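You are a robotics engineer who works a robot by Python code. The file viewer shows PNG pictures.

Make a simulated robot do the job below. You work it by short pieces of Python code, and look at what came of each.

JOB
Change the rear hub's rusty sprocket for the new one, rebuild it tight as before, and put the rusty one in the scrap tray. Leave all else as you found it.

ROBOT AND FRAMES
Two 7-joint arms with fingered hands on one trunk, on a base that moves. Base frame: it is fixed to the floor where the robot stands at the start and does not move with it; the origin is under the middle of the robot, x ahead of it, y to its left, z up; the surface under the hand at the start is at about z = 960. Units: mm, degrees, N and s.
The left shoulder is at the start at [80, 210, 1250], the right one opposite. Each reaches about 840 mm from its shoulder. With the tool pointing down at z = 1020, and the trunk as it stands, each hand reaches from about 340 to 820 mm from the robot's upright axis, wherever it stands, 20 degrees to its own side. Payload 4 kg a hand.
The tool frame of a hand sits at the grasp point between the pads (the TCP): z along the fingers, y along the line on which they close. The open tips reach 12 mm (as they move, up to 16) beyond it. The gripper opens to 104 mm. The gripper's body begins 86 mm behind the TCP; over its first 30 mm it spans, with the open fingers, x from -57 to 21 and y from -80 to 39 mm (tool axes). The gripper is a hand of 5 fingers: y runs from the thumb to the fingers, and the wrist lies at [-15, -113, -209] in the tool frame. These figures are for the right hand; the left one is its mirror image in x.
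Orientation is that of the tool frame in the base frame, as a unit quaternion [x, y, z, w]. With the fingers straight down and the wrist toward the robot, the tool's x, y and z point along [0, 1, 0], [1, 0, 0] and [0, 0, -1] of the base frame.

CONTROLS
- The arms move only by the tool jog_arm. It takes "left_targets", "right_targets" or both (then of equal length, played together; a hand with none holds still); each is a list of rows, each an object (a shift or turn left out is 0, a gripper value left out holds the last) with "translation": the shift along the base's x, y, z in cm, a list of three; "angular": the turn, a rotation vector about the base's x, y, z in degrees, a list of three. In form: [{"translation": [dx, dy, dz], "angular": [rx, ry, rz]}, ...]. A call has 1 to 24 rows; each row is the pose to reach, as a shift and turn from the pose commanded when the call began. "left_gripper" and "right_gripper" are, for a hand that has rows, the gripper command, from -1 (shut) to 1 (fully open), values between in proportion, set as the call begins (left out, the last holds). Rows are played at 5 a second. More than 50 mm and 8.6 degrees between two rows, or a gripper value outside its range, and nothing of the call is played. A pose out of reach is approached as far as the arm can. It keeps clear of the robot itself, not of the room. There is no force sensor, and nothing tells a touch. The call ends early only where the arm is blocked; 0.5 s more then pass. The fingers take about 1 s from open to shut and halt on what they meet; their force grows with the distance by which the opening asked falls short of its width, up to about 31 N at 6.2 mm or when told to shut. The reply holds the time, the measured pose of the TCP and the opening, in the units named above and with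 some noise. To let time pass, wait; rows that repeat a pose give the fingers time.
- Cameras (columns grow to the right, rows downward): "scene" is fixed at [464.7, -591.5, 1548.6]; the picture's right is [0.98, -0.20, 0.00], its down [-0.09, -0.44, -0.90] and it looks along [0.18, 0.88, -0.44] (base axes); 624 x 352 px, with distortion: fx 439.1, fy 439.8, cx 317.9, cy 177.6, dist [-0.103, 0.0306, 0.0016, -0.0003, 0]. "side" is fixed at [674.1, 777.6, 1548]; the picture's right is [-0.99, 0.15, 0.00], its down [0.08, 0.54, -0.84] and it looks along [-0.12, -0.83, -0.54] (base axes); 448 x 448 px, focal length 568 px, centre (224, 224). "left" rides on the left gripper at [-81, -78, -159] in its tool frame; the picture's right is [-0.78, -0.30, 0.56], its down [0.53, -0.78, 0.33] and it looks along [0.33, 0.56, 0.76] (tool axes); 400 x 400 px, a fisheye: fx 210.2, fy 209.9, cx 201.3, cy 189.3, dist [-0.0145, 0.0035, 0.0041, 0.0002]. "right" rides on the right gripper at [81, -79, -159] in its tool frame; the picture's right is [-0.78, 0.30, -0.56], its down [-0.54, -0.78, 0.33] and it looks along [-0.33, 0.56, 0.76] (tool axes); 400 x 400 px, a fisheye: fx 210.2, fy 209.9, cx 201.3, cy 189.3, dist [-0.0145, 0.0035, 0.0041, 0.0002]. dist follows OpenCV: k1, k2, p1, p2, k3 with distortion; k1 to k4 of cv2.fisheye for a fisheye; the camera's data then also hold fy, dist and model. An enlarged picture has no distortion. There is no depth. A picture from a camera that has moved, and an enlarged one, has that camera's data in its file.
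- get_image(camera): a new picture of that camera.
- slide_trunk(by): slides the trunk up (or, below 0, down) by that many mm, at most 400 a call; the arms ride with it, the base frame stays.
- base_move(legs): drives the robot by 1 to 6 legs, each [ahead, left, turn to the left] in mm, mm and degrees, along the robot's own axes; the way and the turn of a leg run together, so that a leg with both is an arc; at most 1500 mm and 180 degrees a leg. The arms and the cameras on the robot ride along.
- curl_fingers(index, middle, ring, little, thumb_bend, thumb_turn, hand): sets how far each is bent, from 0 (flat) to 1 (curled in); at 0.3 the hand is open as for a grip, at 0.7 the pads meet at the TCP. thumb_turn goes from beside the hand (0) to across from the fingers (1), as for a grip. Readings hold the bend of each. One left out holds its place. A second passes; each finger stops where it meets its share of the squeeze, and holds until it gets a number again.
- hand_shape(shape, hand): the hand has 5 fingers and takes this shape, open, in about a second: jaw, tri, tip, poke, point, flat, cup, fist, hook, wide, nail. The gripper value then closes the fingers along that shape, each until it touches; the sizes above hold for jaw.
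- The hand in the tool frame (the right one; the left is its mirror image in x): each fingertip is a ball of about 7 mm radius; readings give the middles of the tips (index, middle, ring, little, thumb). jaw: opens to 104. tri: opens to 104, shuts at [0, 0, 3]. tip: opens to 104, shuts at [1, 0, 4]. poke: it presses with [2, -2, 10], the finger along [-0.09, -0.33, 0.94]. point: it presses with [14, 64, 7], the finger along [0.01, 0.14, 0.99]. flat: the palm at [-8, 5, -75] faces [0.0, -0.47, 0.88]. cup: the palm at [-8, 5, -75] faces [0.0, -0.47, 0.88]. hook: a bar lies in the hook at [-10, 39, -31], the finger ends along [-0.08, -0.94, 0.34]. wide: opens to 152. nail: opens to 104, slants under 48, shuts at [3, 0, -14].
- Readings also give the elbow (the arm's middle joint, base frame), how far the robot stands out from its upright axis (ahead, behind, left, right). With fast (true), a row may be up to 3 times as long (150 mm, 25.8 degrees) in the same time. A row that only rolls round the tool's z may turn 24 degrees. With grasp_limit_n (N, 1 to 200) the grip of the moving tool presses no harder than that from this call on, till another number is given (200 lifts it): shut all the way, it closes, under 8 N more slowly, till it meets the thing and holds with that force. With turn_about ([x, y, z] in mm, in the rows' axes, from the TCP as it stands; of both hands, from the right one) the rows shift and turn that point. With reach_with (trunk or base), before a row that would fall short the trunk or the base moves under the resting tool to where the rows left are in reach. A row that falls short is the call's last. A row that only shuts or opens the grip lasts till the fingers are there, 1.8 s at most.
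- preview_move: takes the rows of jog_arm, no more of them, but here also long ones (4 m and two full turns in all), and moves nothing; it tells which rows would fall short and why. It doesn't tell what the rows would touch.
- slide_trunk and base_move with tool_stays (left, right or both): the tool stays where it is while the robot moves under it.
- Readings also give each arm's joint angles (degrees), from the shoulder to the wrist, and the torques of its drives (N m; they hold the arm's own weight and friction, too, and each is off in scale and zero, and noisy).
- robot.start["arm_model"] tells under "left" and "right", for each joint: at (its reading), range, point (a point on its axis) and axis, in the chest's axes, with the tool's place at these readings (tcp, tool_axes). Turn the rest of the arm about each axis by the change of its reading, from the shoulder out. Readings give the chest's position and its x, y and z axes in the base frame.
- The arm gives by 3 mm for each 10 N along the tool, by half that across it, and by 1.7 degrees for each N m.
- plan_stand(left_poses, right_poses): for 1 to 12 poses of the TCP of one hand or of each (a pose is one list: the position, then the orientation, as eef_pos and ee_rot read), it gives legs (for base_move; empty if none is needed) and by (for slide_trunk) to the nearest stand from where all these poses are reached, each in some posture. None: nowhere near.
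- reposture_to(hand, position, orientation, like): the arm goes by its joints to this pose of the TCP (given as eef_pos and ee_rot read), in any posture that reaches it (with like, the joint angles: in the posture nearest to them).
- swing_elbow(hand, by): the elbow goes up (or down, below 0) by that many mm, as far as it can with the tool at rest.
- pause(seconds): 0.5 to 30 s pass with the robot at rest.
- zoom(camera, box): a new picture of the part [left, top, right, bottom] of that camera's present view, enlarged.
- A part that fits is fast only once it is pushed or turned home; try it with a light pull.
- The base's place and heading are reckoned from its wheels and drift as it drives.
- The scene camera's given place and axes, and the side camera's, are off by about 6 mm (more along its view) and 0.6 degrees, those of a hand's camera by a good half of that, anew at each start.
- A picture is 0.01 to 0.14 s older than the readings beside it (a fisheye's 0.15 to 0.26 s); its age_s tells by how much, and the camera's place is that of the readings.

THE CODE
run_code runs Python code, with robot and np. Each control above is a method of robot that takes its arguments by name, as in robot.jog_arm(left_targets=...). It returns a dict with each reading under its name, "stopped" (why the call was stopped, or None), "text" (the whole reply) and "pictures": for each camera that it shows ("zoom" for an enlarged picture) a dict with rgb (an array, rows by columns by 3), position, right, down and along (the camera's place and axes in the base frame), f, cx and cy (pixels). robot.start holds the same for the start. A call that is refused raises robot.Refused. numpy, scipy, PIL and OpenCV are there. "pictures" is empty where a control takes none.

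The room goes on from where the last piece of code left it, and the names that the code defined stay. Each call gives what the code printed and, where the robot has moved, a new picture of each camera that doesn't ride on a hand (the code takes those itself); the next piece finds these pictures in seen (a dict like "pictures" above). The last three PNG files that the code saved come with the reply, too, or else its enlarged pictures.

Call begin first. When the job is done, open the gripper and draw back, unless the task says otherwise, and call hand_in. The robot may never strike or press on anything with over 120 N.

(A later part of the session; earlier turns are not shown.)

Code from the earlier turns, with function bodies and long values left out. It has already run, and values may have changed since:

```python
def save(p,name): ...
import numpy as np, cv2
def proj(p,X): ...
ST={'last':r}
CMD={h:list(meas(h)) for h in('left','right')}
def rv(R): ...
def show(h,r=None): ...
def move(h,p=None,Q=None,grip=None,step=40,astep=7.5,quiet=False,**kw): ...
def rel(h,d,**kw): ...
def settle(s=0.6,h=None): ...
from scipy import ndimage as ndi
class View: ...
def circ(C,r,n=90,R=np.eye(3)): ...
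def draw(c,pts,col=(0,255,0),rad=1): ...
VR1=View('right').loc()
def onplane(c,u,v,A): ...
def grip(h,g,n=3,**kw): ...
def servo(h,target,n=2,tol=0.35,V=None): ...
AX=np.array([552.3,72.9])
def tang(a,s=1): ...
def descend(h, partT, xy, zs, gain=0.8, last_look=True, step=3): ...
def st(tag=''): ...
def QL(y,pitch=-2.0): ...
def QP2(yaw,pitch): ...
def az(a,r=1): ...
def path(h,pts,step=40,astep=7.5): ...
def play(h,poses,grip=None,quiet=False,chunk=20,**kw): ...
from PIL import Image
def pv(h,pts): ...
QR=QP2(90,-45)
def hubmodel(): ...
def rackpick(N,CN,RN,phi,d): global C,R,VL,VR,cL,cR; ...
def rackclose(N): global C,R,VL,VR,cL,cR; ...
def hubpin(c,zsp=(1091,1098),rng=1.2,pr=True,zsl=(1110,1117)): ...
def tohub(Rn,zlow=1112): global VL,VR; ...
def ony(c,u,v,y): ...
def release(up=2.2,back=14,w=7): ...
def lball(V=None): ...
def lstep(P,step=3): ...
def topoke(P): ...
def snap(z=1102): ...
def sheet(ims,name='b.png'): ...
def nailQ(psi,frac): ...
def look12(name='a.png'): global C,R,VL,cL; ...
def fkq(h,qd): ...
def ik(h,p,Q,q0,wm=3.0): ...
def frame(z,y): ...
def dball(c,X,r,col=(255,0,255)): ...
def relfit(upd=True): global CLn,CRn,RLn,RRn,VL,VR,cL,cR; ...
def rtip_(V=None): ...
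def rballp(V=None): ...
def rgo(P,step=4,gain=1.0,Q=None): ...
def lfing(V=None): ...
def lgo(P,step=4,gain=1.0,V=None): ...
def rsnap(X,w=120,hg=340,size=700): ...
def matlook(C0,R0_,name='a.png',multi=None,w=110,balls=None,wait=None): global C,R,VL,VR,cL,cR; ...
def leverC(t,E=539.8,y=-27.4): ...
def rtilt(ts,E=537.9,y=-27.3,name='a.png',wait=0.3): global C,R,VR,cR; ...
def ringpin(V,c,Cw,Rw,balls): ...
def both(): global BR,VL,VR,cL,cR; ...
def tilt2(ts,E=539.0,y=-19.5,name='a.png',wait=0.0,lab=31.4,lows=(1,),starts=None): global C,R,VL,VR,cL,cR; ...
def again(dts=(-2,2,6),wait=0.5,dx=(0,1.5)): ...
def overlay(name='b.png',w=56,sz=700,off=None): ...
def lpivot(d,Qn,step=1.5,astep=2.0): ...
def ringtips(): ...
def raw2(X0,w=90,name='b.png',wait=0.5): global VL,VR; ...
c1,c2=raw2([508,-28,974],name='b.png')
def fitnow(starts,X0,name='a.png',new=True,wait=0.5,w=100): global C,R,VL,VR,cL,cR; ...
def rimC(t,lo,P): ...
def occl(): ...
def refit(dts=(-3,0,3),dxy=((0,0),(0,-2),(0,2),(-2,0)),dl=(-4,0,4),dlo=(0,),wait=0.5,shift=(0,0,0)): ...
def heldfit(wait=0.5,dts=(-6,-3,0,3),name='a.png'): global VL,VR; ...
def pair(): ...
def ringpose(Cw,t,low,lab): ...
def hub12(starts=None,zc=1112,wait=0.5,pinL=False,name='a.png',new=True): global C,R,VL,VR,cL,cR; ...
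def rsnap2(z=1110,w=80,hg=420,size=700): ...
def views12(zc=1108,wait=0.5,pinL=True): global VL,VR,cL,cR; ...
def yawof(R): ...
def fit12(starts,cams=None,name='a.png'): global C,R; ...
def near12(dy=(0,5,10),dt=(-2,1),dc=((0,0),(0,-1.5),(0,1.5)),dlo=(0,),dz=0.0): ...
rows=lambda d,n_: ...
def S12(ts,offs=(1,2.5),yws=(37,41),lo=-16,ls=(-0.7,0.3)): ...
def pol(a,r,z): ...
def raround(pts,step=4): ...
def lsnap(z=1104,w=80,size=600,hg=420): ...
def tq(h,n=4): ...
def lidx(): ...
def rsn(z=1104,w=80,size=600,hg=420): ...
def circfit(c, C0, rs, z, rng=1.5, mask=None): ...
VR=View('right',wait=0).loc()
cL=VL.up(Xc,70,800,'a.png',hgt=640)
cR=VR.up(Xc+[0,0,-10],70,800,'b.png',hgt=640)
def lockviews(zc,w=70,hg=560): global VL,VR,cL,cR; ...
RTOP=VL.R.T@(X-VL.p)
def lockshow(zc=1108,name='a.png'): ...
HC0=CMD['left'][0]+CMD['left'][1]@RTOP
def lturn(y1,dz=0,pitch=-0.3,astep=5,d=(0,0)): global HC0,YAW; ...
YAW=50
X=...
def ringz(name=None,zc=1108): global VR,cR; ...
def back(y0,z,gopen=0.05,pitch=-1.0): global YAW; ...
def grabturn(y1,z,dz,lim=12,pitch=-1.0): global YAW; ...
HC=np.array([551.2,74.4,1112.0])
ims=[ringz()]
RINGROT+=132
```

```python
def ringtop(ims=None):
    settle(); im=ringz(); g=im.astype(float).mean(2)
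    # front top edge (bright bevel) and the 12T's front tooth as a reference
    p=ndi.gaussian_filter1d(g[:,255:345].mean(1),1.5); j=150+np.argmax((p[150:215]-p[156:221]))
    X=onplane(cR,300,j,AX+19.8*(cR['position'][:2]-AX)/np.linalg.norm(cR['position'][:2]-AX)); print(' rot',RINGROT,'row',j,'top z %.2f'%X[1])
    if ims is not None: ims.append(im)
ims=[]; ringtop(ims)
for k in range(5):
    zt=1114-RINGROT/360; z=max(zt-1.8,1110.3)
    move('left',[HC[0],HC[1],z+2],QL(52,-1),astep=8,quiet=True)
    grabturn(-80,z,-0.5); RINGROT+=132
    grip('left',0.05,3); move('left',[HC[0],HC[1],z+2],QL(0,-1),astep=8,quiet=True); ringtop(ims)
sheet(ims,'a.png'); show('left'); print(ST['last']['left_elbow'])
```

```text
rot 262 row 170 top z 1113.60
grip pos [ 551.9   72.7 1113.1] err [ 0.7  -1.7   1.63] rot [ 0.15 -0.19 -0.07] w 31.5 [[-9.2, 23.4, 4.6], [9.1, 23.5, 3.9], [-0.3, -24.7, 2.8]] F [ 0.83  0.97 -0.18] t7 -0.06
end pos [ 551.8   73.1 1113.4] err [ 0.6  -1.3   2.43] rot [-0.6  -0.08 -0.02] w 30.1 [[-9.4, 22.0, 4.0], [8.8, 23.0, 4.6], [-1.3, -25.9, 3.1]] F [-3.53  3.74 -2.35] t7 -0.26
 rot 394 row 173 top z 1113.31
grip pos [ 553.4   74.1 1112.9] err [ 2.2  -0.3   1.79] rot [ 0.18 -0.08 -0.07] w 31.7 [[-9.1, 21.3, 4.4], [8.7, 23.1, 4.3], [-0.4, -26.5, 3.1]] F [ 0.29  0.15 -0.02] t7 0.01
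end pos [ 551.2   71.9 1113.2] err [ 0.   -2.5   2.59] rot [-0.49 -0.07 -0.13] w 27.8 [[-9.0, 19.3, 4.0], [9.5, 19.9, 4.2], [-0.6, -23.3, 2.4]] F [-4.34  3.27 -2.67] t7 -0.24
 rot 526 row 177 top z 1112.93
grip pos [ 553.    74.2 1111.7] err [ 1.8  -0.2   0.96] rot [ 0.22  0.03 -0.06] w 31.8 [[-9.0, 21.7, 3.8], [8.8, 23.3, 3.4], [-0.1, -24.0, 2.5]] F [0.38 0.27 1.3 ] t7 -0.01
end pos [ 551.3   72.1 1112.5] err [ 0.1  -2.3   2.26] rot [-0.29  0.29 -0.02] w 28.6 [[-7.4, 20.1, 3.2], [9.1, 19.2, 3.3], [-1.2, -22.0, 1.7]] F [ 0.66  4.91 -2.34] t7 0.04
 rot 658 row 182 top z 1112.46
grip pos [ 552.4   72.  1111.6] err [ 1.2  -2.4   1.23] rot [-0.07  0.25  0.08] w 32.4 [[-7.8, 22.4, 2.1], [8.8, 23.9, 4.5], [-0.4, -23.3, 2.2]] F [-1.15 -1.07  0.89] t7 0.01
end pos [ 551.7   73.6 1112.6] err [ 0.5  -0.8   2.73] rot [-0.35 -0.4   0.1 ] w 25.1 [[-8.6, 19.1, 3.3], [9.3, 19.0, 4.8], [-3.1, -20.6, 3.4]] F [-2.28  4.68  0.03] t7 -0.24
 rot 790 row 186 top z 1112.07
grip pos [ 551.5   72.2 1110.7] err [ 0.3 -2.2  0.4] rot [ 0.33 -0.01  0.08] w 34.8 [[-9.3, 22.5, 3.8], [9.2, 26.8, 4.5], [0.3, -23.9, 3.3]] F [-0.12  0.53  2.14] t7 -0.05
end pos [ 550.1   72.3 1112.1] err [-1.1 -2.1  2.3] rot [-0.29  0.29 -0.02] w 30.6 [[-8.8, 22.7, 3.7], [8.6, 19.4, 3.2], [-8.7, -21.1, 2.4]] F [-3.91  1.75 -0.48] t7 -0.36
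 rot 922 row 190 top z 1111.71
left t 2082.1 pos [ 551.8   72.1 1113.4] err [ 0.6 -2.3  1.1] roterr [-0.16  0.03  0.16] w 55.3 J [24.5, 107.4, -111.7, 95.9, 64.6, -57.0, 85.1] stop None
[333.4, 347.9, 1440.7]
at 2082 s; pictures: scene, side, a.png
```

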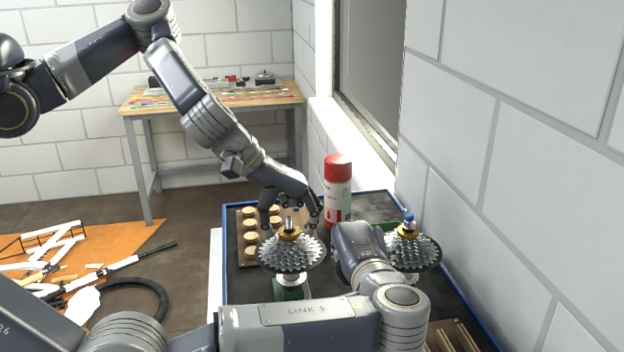

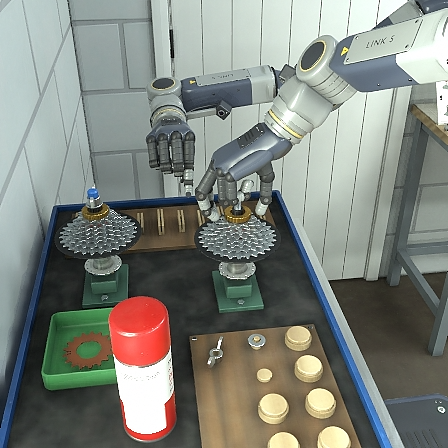

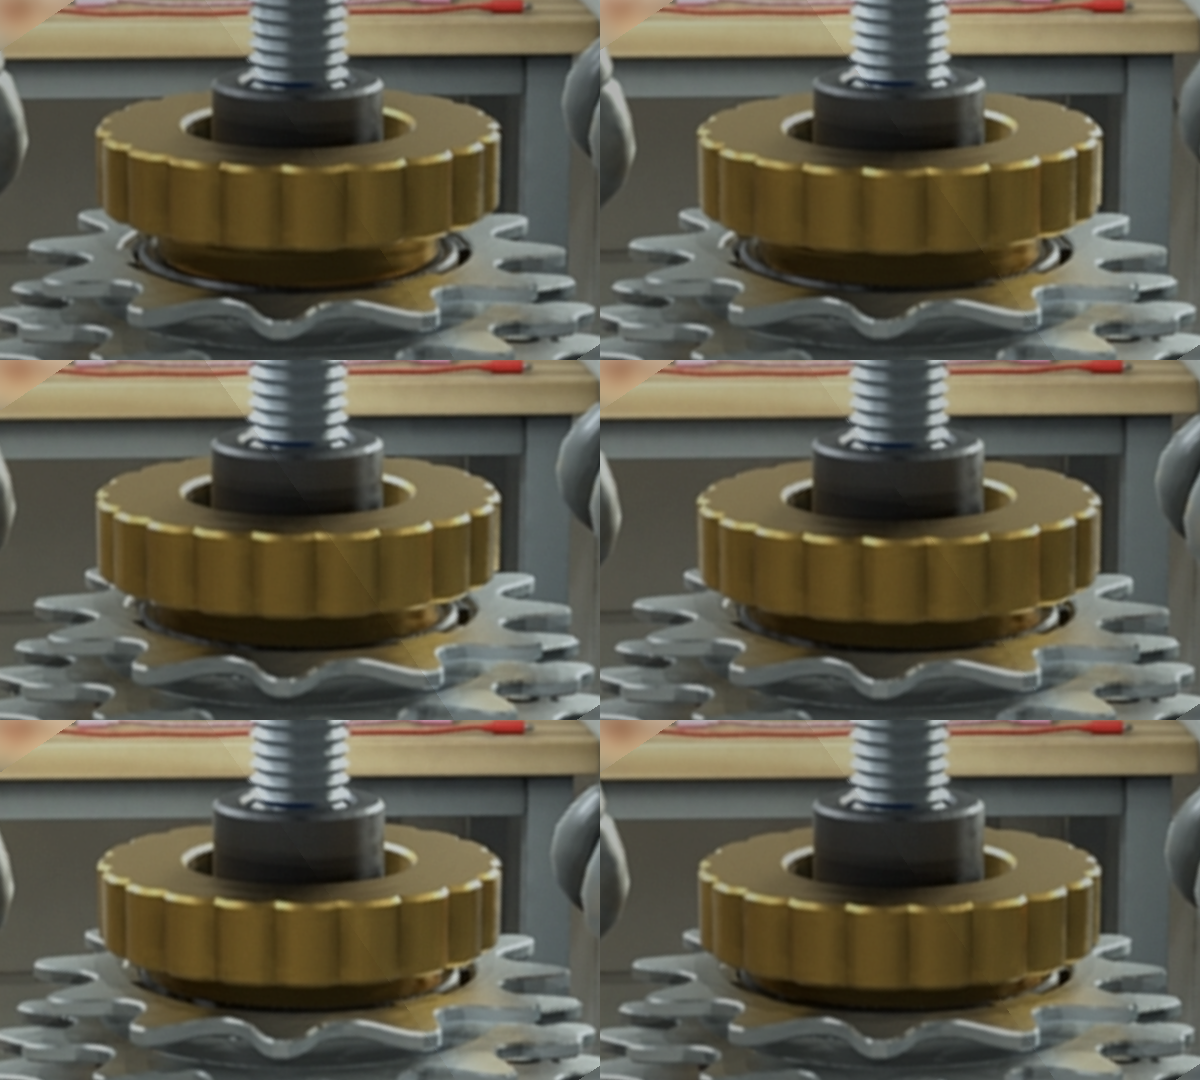

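```python
r=robot.swing_elbow(hand='left',by=-120); ST['last']=r; print(r['left_elbow'],r['stopped'])
ims=[]; HC=np.array([551.2,74.7,1112.0])
for k in range(5):
    z=1111.0
    move('left',[HC[0],HC[1],z+2],QL(52,-1),astep=8,quiet=True)
    grabturn(-80,z,0,lim=10); RINGROT+=132
    grip('left',0.05,3); move('left',[HC[0],HC[1],z+2],QL(0,-1),astep=8,quiet=True); ringtop(ims)
sheet(ims,'a.png'); show('left'); print(ST['last']['left_elbow'])
```

```text
[331.7, 374.2, 1326.9] None
grip pos [ 553.4   72.4 1112.7] err [ 2.2 -2.3  1.7] rot [0.15 0.17 0.08] w 32.0 [[-9.8, 22.2, 3.5], [9.3, 22.9, 3.9], [-0.9, -23.5, 3.2]] F [ 1.89  1.94 -0.68] t7 -0.03
end pos [ 551.5   73.  1113.1] err [ 0.3 -1.7  2.1] rot [-0.16  0.08  0.21] w 27.3 [[-10.1, 21.0, 3.9], [8.9, 19.2, 3.7], [-2.1, -22.4, 3.7]] F [-0.04  4.14 -3.09] t7 -0.11
 rot 1054 row 194 top z 1111.32
grip pos [ 553.1   71.4 1112.3] err [ 1.9 -3.3  1.3] rot [-0.07 -0.11 -0.18] w 34.7 [[-9.8, 23.1, 4.3], [8.5, 24.4, 4.1], [-0.5, -24.2, 2.6]] F [ 0.09  0.18 -0.26] t7 0.02
end pos [ 552.1   72.7 1112.7] err [ 0.9 -2.   1.7] rot [-0.39  0.05 -0.02] w 33.0 [[-9.7, 22.2, 3.1], [9.2, 22.4, 3.0], [0.8, -24.1, 1.9]] F [-0.78  4.6  -2.87] t7 -0.05
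 rot 1186 row 197 top z 1111.02
grip pos [ 553.9   73.2 1111.7] err [ 2.7 -1.5  0.7] rot [-0.03 -0.01 -0.07] w 35.4 [[-9.6, 21.4, 3.9], [9.8, 25.9, 4.6], [-0.1, -25.5, 2.9]] F [ 1.2   0.97 -0.08] t7 0.01
end pos [ 552.2   73.7 1112. ] err [ 1. -1.  1.] rot [-0.41  0.28  0.1 ] w 28.7 [[-9.2, 19.4, 4.3], [8.8, 20.8, 4.1], [-2.1, -20.4, 1.7]] F [-5.27  3.65 -2.99] t7 -0.38
 rot 1318 row 200 top z 1110.75
grip pos [ 552.6   74.1 1111.8] err [ 1.4 -0.6  0.8] rot [ 0.07 -0.05  0.19] w 33.1 [[-8.1, 21.8, 4.2], [8.9, 22.7, 4.2], [-0.6, -26.6, 2.6]] F [ 0.29 -0.4  -0.32] t7 -0.02
end pos [ 552.4   74.1 1112.3] err [ 1.2 -0.6  1.3] rot [-0.04  0.09  0.21] w 27.2 [[-8.7, 19.1, 3.7], [9.7, 19.0, 4.6], [0.2, -21.7, 2.0]] F [ 0.92  4.91 -2.33] t7 -0.04
 rot 1450 row 204 top z 1110.37
grip pos [ 551.8   71.3 1112.3] err [ 0.6 -3.4  1.3] rot [0.26 0.13 0.19] w 27.2 [[-9.0, 19.6, 3.5], [9.2, 21.1, 4.1], [0.0, -23.1, 2.7]] F [0.73 0.73 0.46] t7 -0.03
end pos [ 544.8   63.8 1113.4] err [ -6.4 -10.9   2.4] rot [-0.42  0.39 -0.25] w 16.1 [[-7.7, 11.7, 2.9], [8.7, 16.8, 4.7], [-16.0, -7.6, -0.1]] F [-12.36  -5.35   0.72] t7 -0.9
 rot 1582 row 206 top z 1110.19
left t 2158.8 pos [ 551.2   72.5 1114.6] err [ 0.  -2.2  1.6] roterr [ 0.24 -0.22  0.16] w 54.6 J [26.3, 102.2, -106.1, 96.0, 60.9, -62.4, 82.3] stop None
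[333.0, 356.0, 1413.1]
at 2159 s; pictures: scene, side, a.png
```

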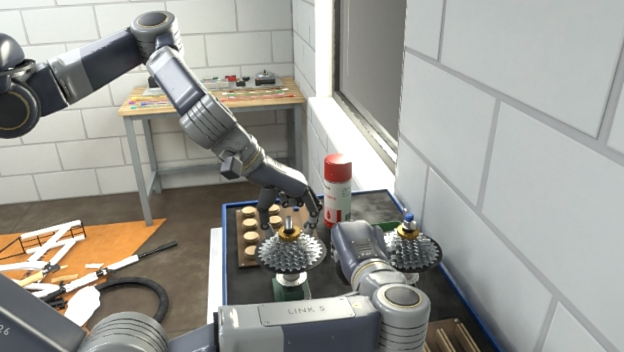

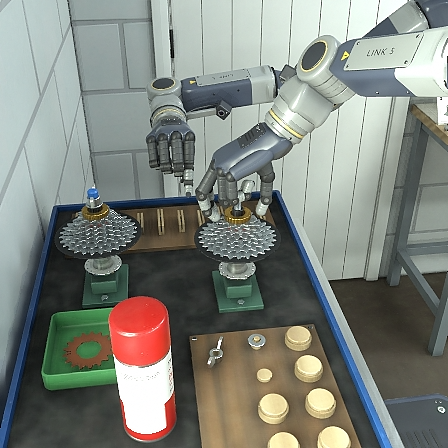

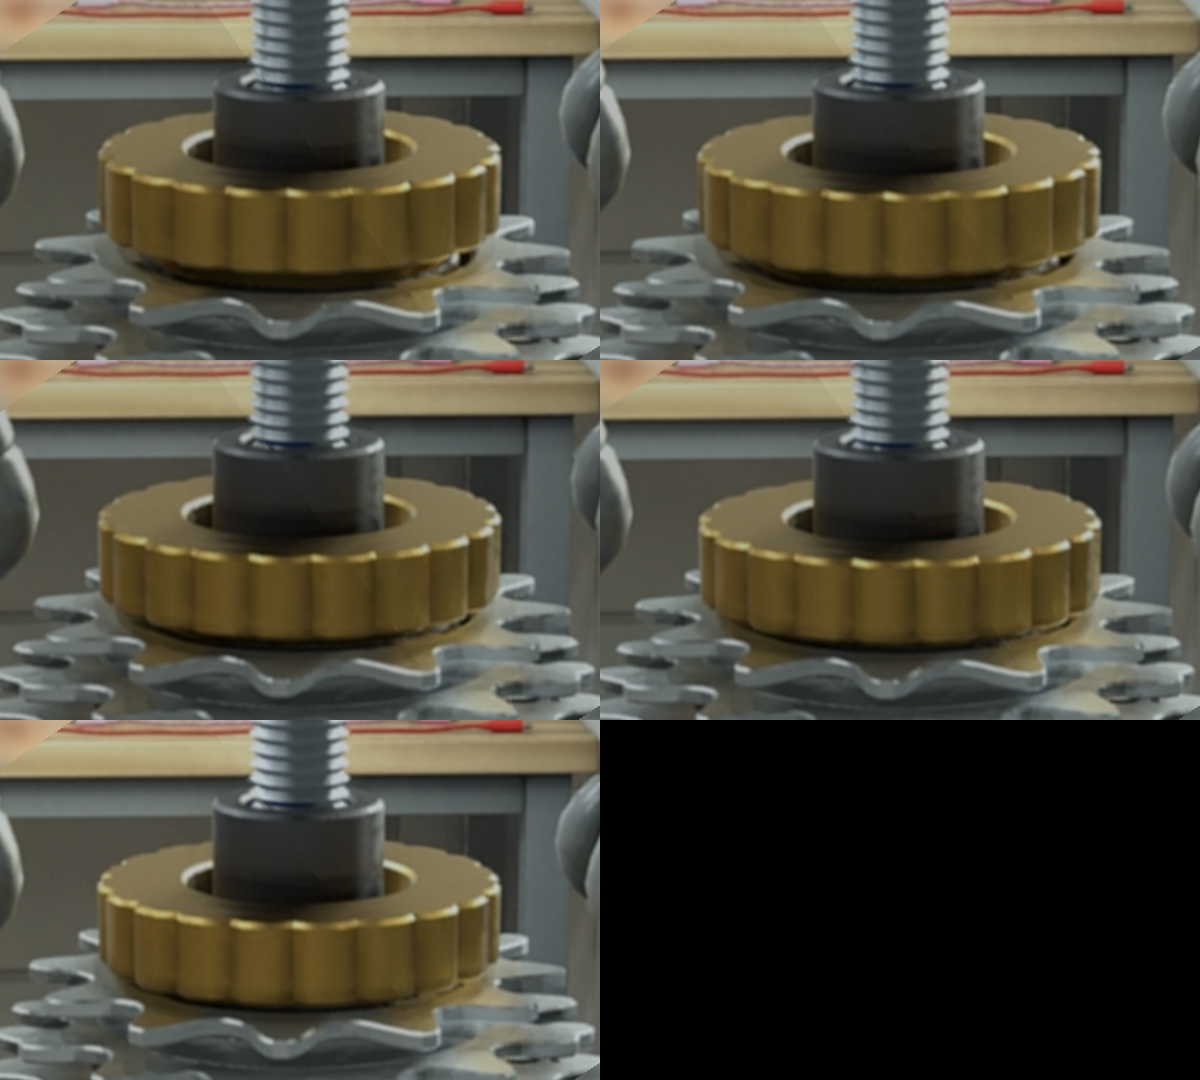

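```python
vs=[k for k,v in globals().items() if isinstance(v,View)]
for k in vs:
    v=globals()[k]; print(k,v.h,v.r['t'],v.p.round(1))
old=[k for k,v in globals().items() if type(v).__name__=='View' and not isinstance(v,View)]
for k in old:
    v=globals()[k]
    try: print('old',k,v.h,v.r['t'],v.p.round(1))
    except Exception as e: print(k,e)
```

```text
VL1 left 77.4 [ 572.7  210.3 1095. ]
VR1 right 77.9 [ 577.7  -59.2 1085.3]
VL2 left 83.1 [ 541.7  364.6 1100.6]
V left 1957.4 [ 548.6  266.7 1014.1]
VR right 2158.8 [ 620.3  -10.4 1105.3]
VFIX right 348.9 [ 577.5  -59.6 1086.2]
ca right 591.6 [ 577.9  -60.2 1085.4]
VDrop left 651.3 [ 583.9  289.6 1070.9]
VL left 1986.8 [ 554.    72.6 1113.3]
VR2 right 910.4 [ 603.9   62.9 1113.4]
V1 right 913.2 [ 617.8 -108.  1131.9]
V2 right 918.3 [ 637.9 -130.  1120.7]
at 2159 s; pictures: none, as the robot has not moved
```

```python
print(rv(VR1.R@QR.T),VR1.R.round(2),VR1.cam()['position'],VR1.r['right_fingertips'])
pts=[([610,-50,1100],QR),(VR1.p+[1.5,-1,-1],VR1.R)]
print(pv('right',pts))
Tn=np.array(ST['last']['right_fingertips']); print((VR1.p+Tn@VR1.R.T-[*AX,0]).round(0))
try:
    c0=VR1.up([*AX,1115],80,900,live=False); save(c0,'a.png')
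except Exception as e: print(e)
```

```text
[  0.07  -0.06 -74.91] [[-0.26  0.68  0.68]
 [ 0.97  0.18  0.18]
 [-0.    0.71 -0.71]] [ 397.75  -23.52 1145.29] [[5.4, 58.3, 2.7], [-10.6, 58.8, 4.1], [-28.1, 59.7, -0.2], [-42.9, 56.8, -18.5], [-0.3, -59.3, 2.1]]
every row is in reach
[[  27. -129. 1084.]
 [  -6. -150. 1116.]
 [ -11. -168. 1118.]
 [ -13. -180. 1123.]
 [  -6. -134. 1112.]]
at 2159 s; pictures: scene, side, a.png
```

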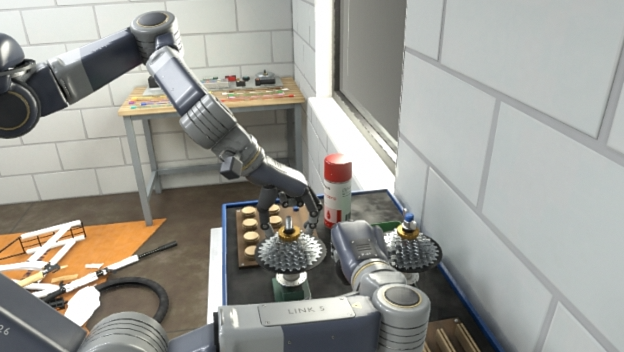

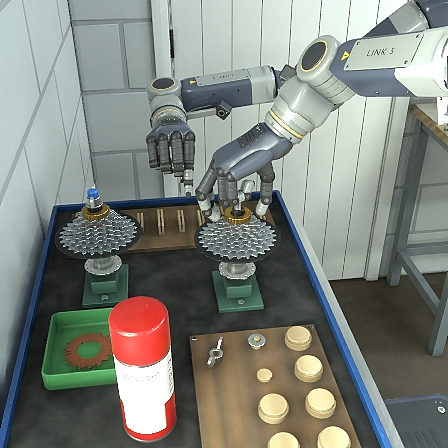

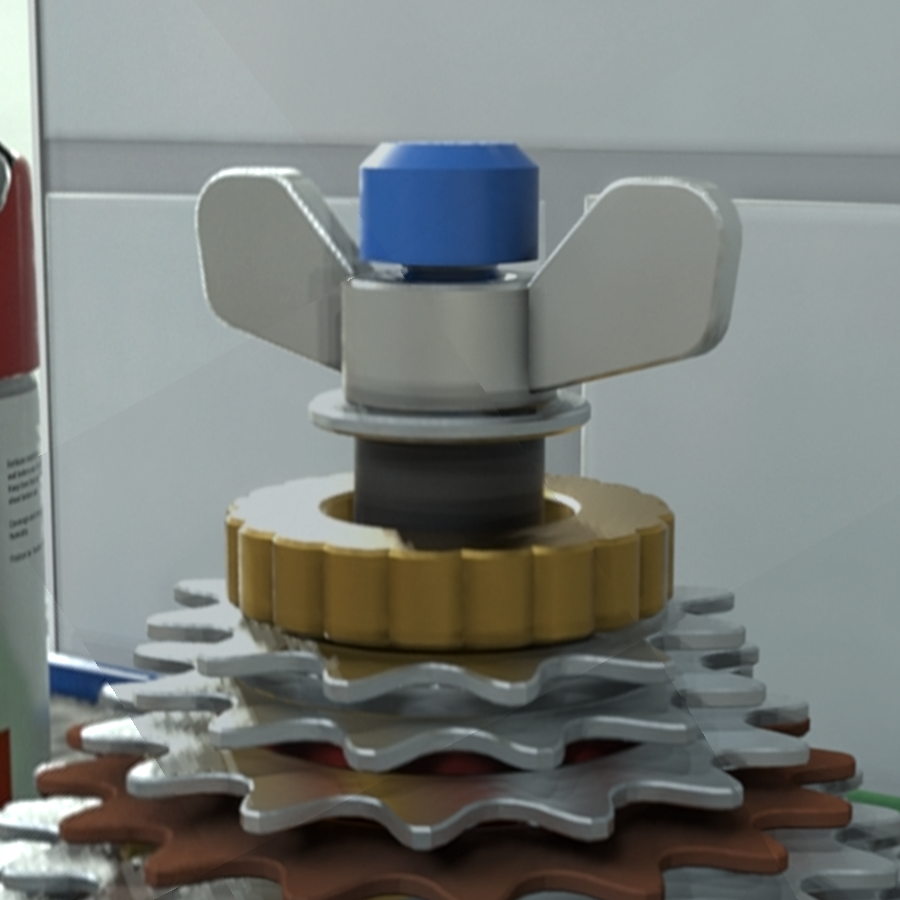

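```python
QOBS=VR1.R.copy()
play('right',path('right',[([612,-50,1105],QR),([590,-62,1095],QP2(45,-45)),(VR1.p+[1.0,-1,-1],QOBS)],step=20),quiet=True)
V=servo('right',VR1.p,n=2,tol=0.5)
def cmpold(name='a.png',zc=1108,w=60,hg=420,size=900):
    global VR,c0,c1
    VR=View('right').loc(False); c0=VR1.up([*AX,zc],w,size,live=False,hgt=hg); c1=VR.up([*AX,zc],w,size,hgt=hg)
    Image.fromarray(np.vstack([c0['rgb'],c1['rgb']])).save(name)
    M=c0['rgb'].copy(); M[:,size//2:]=c1['rgb'][:,size//2:]; M2=c1['rgb'].copy(); M2[:,size//2:]=c0['rgb'][:,size//2:]
    Image.fromarray(np.vstack([M,M2])).save('b.png')
cmpold(zc=1104,w=70,hg=520)
```

```text
servo [] tcp [ 576.43  -58.67 1086.32] e [ 1.3  -0.51 -0.98] meas-true [-0.43  0.67  0.48] cmd-true [ 2.3  -1.51 -1.98] rot [ 0.04  0.11 -0.08]
 servo [] tcp [ 577.38  -59.41 1085.3 ] e [0.35 0.23 0.05] meas-true [-1.28  0.61  0.2 ] cmd-true [ 2.65 -1.28 -1.93] rot [ 0.02  0.19 -0.06]
at 2165 s; pictures: scene, side, a.png, b.png
```

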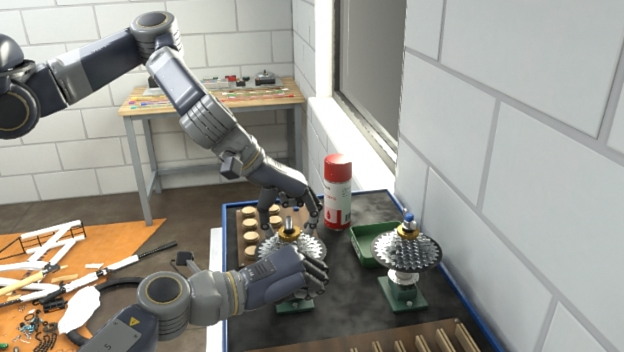

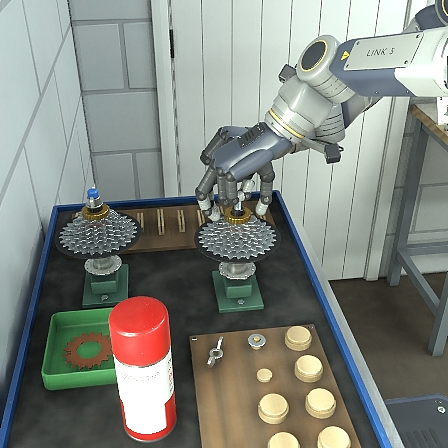

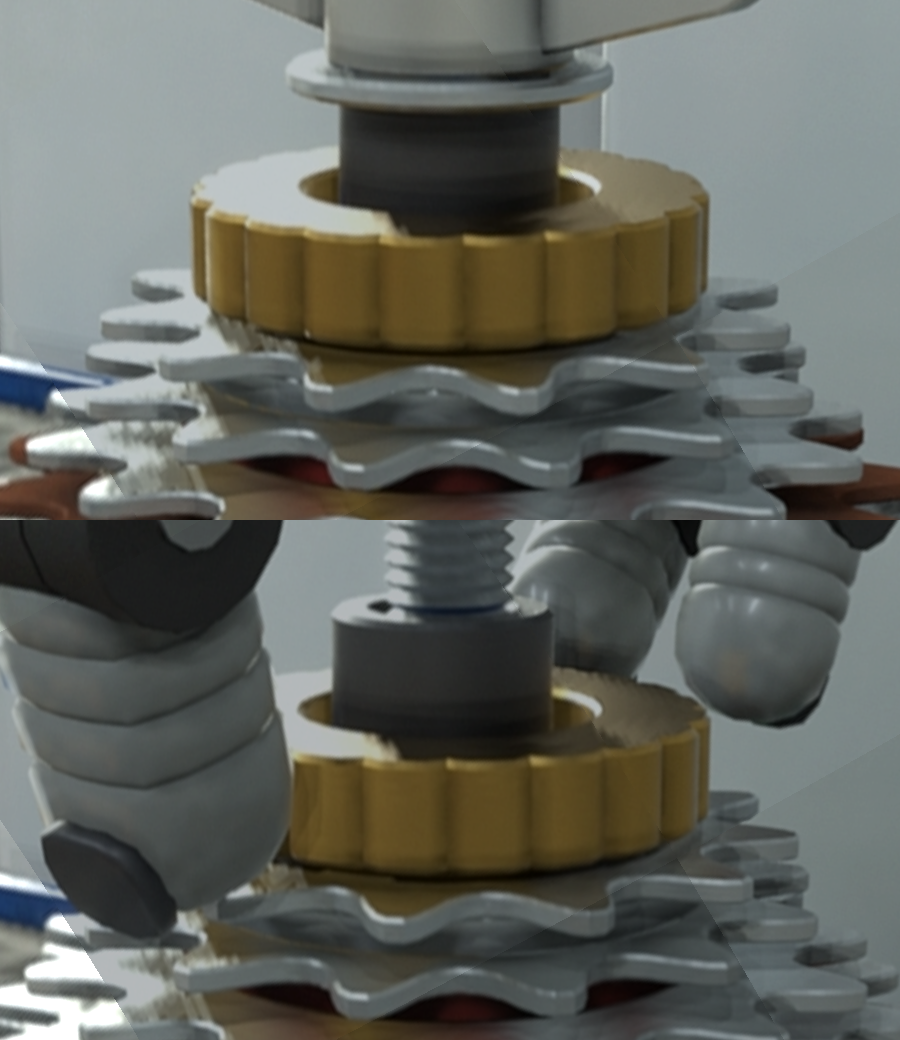

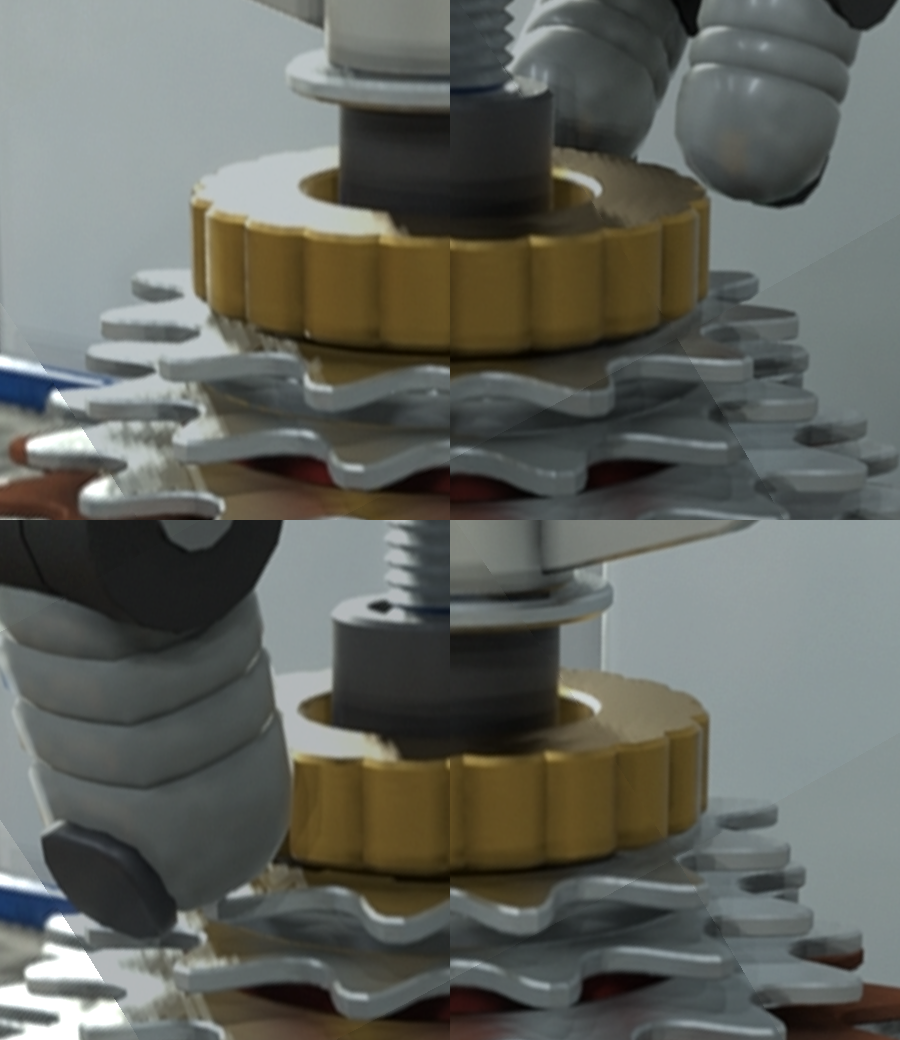

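```python
def flutes(c,a0=-25,a1=50,N=22,z=(1103,1107.5)):
    o=c['position']; ac=np.degrees(np.arctan2(o[1]-AX[1],o[0]-AX[0])); A=np.arange(a0,a1,0.25)+ac; g=np.log(c['rgb'].astype(float).mean(2)+10)
    P=0
    for zz in np.linspace(*z,8):
        uv=proj(c,np.array([[*(AX+19.5*az(a)[:2]),zz] for a in A])); P=P+ndi.map_coordinates(g,[uv[:,1],uv[:,0]],order=1)/8
    d=ndi.gaussian_filter1d(P,3)-ndi.gaussian_filter1d(P,14)
    from scipy.signal import find_peaks
    pk,_=find_peaks(-d,prominence=0.04,distance=40); L=A[pk]
    ph=np.degrees(np.angle(np.exp(1j*np.radians(L*N)).mean()))/N if len(L) else np.nan
    return L,ph
print(flutes(c0,-50,50)); print(flutes(c1))
```

```text
(array([-181.04, -163.54, -145.29, -128.54, -110.04]), np.float64(1.5574522133266093))
(array([-167.04, -148.79, -131.54, -113.79]), np.float64(-1.1792134082483232))
at 2165 s; pictures: none, as the robot has not moved
```

```python
def ph(ims=None):
    VRr=View('right',wait=0); VRr.p,VRr.R=RFIX[0].copy(),RFIX[1].copy(); c=VRr.up([*AX,1106],64,640,hgt=300); L,p=flutes(c,-25,45,N=20)
    if ims is not None: ims.append(c['rgb'])
    return round(float(p%18),1),len(L)
RFIX=(VR.p.copy(),VR.R.copy())
YAW=-15; move('left',[551.2,74.7,1114],QL(YAW),quiet=True)
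V=descend('left',np.zeros(3),AX,[1111.0],step=2)
tau0=tq('left',2); ims=[]; print(ph(ims))
grip('left',-1,6,grasp_limit_n=10); st('closed')
rel('left',[0,0,-2],step=1,quiet=True); st('down')
grip('left',-1,5,grasp_limit_n=200); st('full')
rel('left',[0,0,-2],step=1,quiet=True); st('down'); print(ph(ims))
for k in range(4):
    YAW-=4; move('left',CMD['left'][0]-tang(YAW)*0.5,QL(YAW),quiet=True); st(YAW); print('   phase',ph(ims))
    if ST['last']['left_width']<20: break
sheet(ims,'a.png')
```

```text
at [ 552.3    73.17 1114.77] n 5 e [ 0.   -0.27 -3.77]
 end [ 552.     72.99 1111.1 ] off [-0.3   0.09] cmd-true [-0.8   1.49 -0.87]
(13.0, 4)
closed pos [ 551.4   72.3 1113.4] err [ 0.2  -2.18  3.17] rot [-0.22  0.07  0.2 ] w 29.0 [[-9.3, 19.2, 4.1], [8.4, 22.8, 2.8], [-0.2, -24.3, 2.6]] F [-0.23 -0.9   2.22] t7 -0.12
down pos [ 551.5   72.  1113.2] err [ 0.3  -2.48  4.97] rot [-0.15 -0.02  0.3 ] w 28.7 [[-9.3, 19.2, 4.1], [9.4, 21.1, 2.8], [-0.2, -24.3, 2.6]] F [-2.12  0.58  7.77] t7 -0.06
full pos [ 551.7   71.9 1113.2] err [ 0.5  -2.58  4.97] rot [-0.2   0.23  0.29] w 22.5 [[-9.9, 17.0, 4.5], [8.6, 20.0, 3.1], [0.4, -23.1, 3.4]] F [ 0.04 -0.26  5.28] t7 -0.18
down pos [ 551.9   72.4 1113.1] err [ 0.7  -2.08  6.87] rot [-0.14  0.14  0.62] w 21.2 [[-9.9, 17.0, 4.5], [8.6, 20.0, 3.1], [0.4, -23.1, 3.4]] F [-2.11  0.83 11.12] t7 -0.3
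(13.3, 4)
-19 pos [ 552.2   72.7 1111.1] err [ 1.16 -1.31  4.87] rot [-0.17  0.47  0.6 ] w 21.5 [[-10.8, 17.9, 4.6], [8.6, 20.0, 3.1], [-1.3, -23.2, 3.4]] F [1.52 1.34 9.24] t7 -0.34
   phase (14.1, 4)
-23 pos [ 552.5   73.  1111.1] err [ 1.66 -0.55  4.87] rot [-0.07  0.2   1.24] w 21.5 [[-10.8, 17.9, 4.6], [8.6, 20.0, 3.1], [-4.4, -24.0, 2.9]] F [1.5  2.41 8.6 ] t7 -0.36
   phase (14.6, 4)
-27 pos [ 552.1   72.9 1111. ] err [ 1.48 -0.2   4.77] rot [0.06 0.07 1.01] w 21.6 [[-9.4, 18.1, 3.9], [10.2, 18.9, 3.9], [-4.8, -23.1, 3.0]] F [1.1  3.01 8.24] t7 -0.52
   phase (14.6, 4)
-31 pos [ 552.1   72.7 1110.9] err [1.74 0.03 4.67] rot [-0.09  0.18  1.25] w 21.5 [[-9.4, 18.1, 3.9], [10.2, 18.9, 3.9], [-5.1, -23.6, 3.3]] F [-0.46  3.79  8.44] t7 -0.6
   phase (13.5, 4)
at 2177 s; pictures: scene, side, a.png
```

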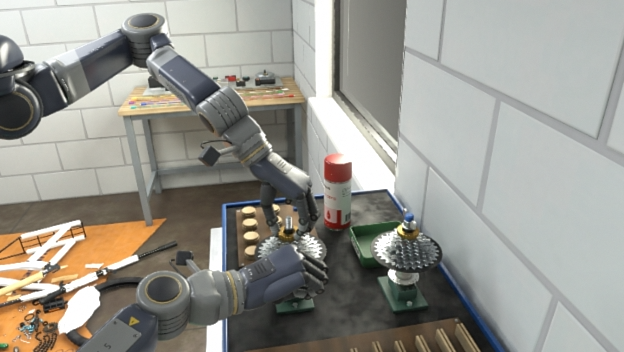

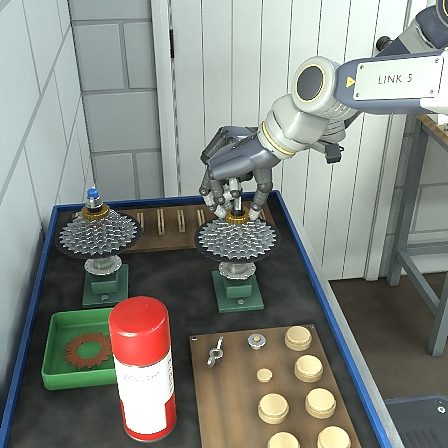

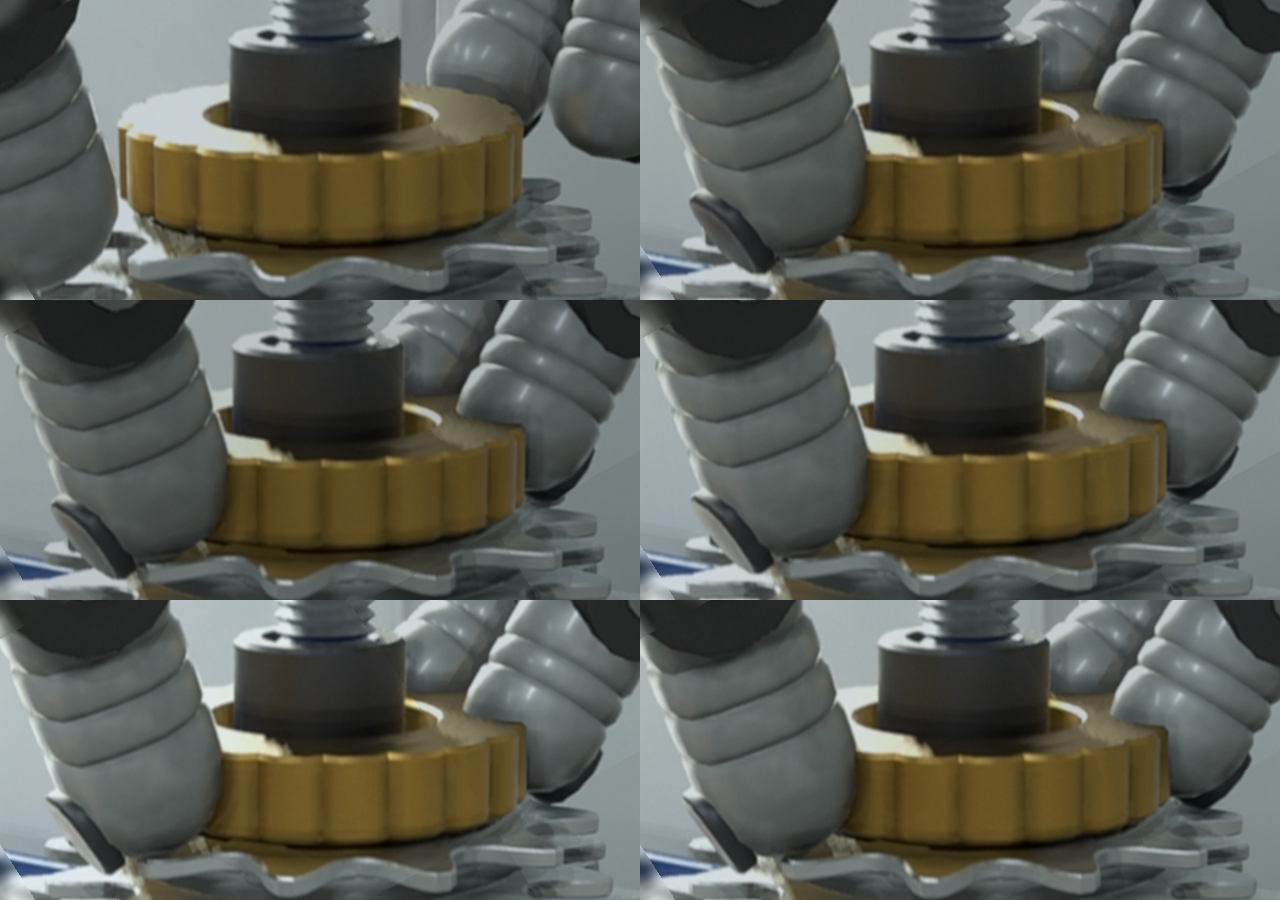

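```python
REF=ims[0].copy()
def ph(ims=None):
    VRr=View('right',wait=0); VRr.p,VRr.R=RFIX[0].copy(),RFIX[1].copy(); c=VRr.up([*AX,1106],64,640,hgt=300)
    f=lambda im: ndi.gaussian_gradient_magnitude(np.log(im.astype(np.float32).mean(2)+15),1.5)
    t=f(REF)[252:292,245:450]; m=cv2.matchTemplate(np.pad(f(c['rgb']),((0,12),(0,0)),mode='edge')[240:312,225:470],t,cv2.TM_CCOEFF_NORMED); j,i=np.unravel_index(m.argmax(),m.shape)
    dx,dy=i-20,j-12; c['cx']+=dx; c['cy']+=dy
    L,p=flutes(c,-22,32,N=20)
    if ims is not None: ims.append(c['rgb'])
    return round(float(p%18),1),len(L),int(dx),int(dy),round(float(m.max()),2)
ims=[]; print(ph())
for k in range(6):
    YAW-=4; move('left',CMD['left'][0]-tang(YAW)*0.5,QL(YAW),quiet=True); st(YAW); print('   phase',ph(ims))
    if ST['last']['left_width']<17: break
sheet(ims,'a.png')
```

```text
(10.1, 2, 12, 2, 0.91)
-35 pos [ 550.8   71.5 1111.5] err [ 0.73 -0.76  5.27] rot [-0.28  0.14  1.2 ] w 20.6 [[-9.5, 15.4, 3.1], [9.3, 18.9, 3.1], [-1.1, -20.6, 2.3]] F [-3.91  3.02  8.05] t7 -0.38
   phase (6.0, 3, 16, 3, 0.87)
-39 pos [ 551.    70.1 1111.4] err [ 1.24 -1.78  5.17] rot [-0.32 -0.21  0.44] w 18.9 [[-10.7, 14.8, 4.3], [12.3, 16.9, 4.1], [-2.4, -21.8, 3.6]] F [-2.26  2.17  9.21] t7 -0.26
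   phase (3.7, 3, 9, 1, 0.67)
-43 pos [ 551.4   70.6 1111.4] err [ 1.98 -0.91  5.17] rot [-0.23 -0.34  0.9 ] w 18.7 [[-9.8, 15.1, 3.9], [12.3, 16.9, 4.1], [-5.2, -21.9, 2.6]] F [1.15 1.87 5.45] t7 -0.24
   phase (3.5, 3, 14, 2, 0.67)
-47 pos [ 551.6   70.8 1109.6] err [ 2.55 -0.37  3.37] rot [-0.47  0.    1.04] w 18.4 [[-9.8, 15.1, 3.9], [12.4, 15.8, 3.7], [-5.8, -21.7, 3.4]] F [2.59 2.83 5.15] t7 -0.3
   phase (3.7, 3, 9, 0, 0.67)
-51 pos [ 551.1   70.9 1109.6] err [2.44 0.05 3.37] rot [-0.64 -0.11  1.23] w 18.3 [[-9.8, 15.1, 3.9], [11.6, 15.6, 4.1], [-5.8, -21.7, 3.4]] F [1.92 2.87 5.8 ] t7 -0.46
   phase (1.1, 3, 11, -1, 0.67)
-55 pos [ 551.8   70.3 1111.5] err [ 3.55 -0.27  5.27] rot [-0.35 -0.18  1.47] w 17.8 [[-9.8, 15.1, 3.9], [10.1, 18.4, 3.8], [-5.8, -21.7, 3.4]] F [1.21 2.34 6.73] t7 -0.66
   phase (15.0, 3, 10, 3, 0.67)
at 2181 s; pictures: scene, side, a.png
```

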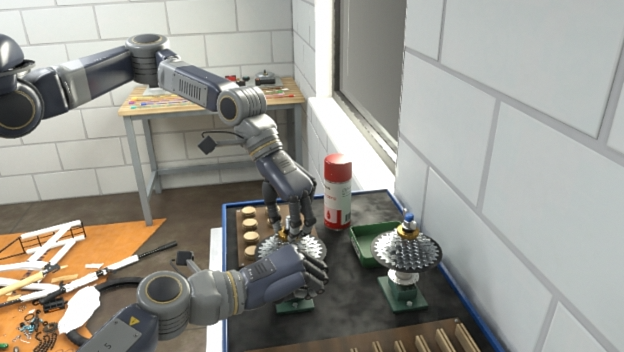

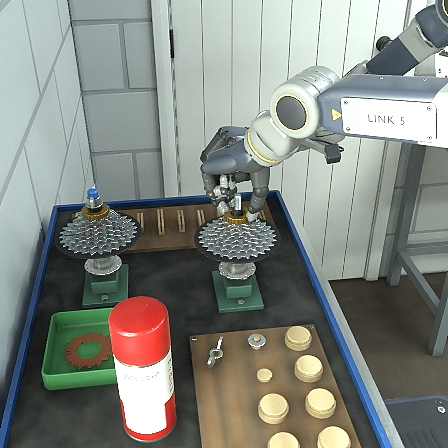

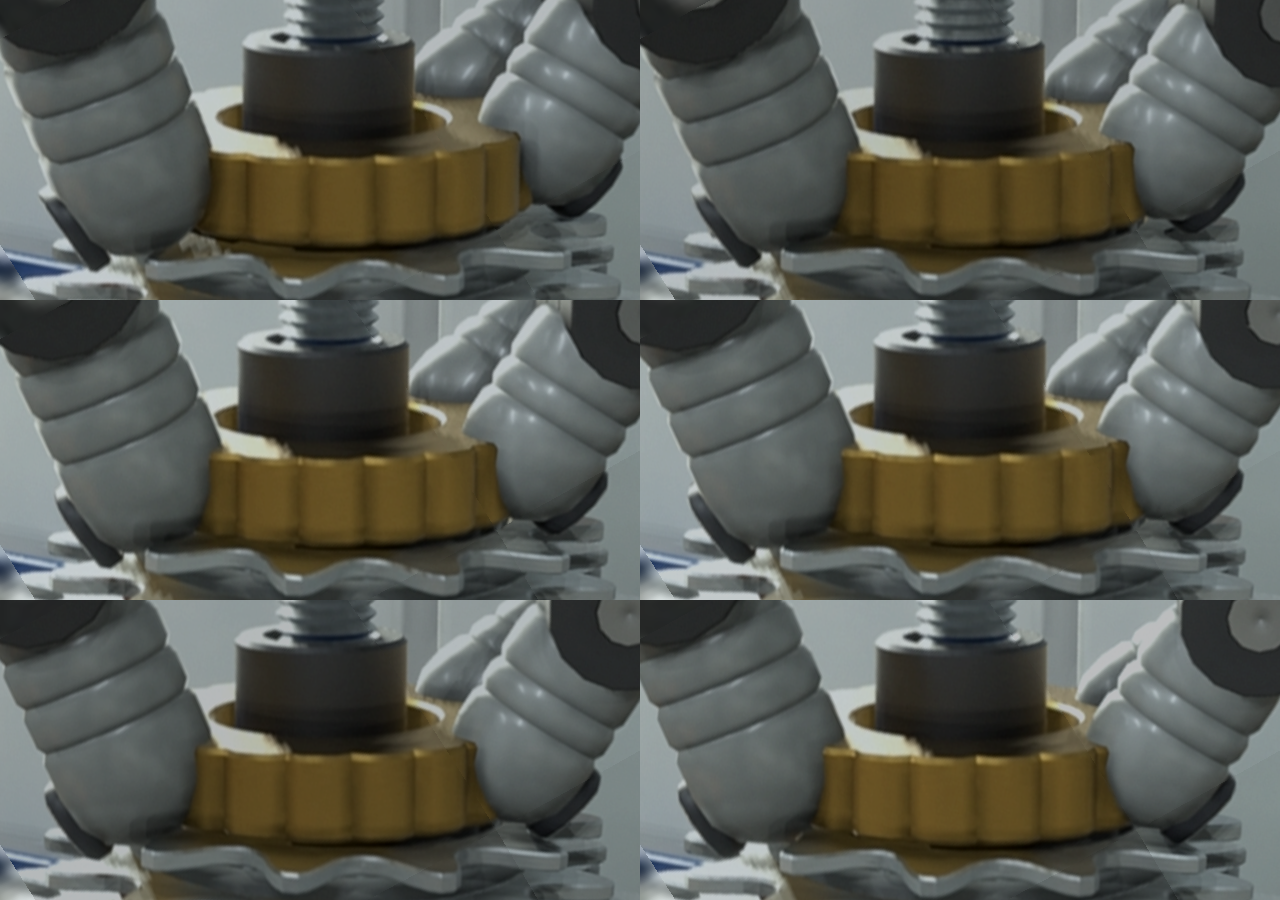

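```python
ims=[]
for k in range(6):
    YAW-=4; move('left',CMD['left'][0]-tang(YAW)*0.4,QL(YAW),quiet=True); st(YAW); print('   phase',ph(ims))
    if ST['last']['left_width']<14: break
sheet(ims,'a.png')
```

```text
-59 pos [ 547.7   67.3 1111.3] err [-0.21 -3.06  5.07] rot [-0.24 -0.09  0.69] w 16.6 [[-10.9, 10.8, 3.8], [8.6, 18.0, 3.8], [-5.4, -19.6, 2.2]] F [-1.85  1.89  4.64] t7 -0.29
   phase (15.3, 3, 8, 7, 0.83)
-63 pos [ 542.3   62.4 1110.2] err [-5.25 -7.78  3.97] rot [ 0.03  0.36 -0.29] w 14.2 [[-6.2, 5.6, 0.9], [5.7, 13.7, 2.6], [-9.5, -1.8, -2.3]] F [-7.66 -2.92  3.59] t7 -0.42
   phase (12.3, 3, 3, 3, 0.83)
-67 pos [ 543.1   57.9 1110.8] err [ -4.08 -12.12   4.57] rot [-0.58  0.04 -0.63] w 4.0 [[-7.9, 5.9, 4.7], [7.8, 9.3, 3.5], [-10.0, 3.3, -2.7]] F [-3.79 -9.59  4.42] t7 -0.42
   phase (15.9, 3, -20, 5, 0.69)
at 2183 s; pictures: scene, side, a.png
```

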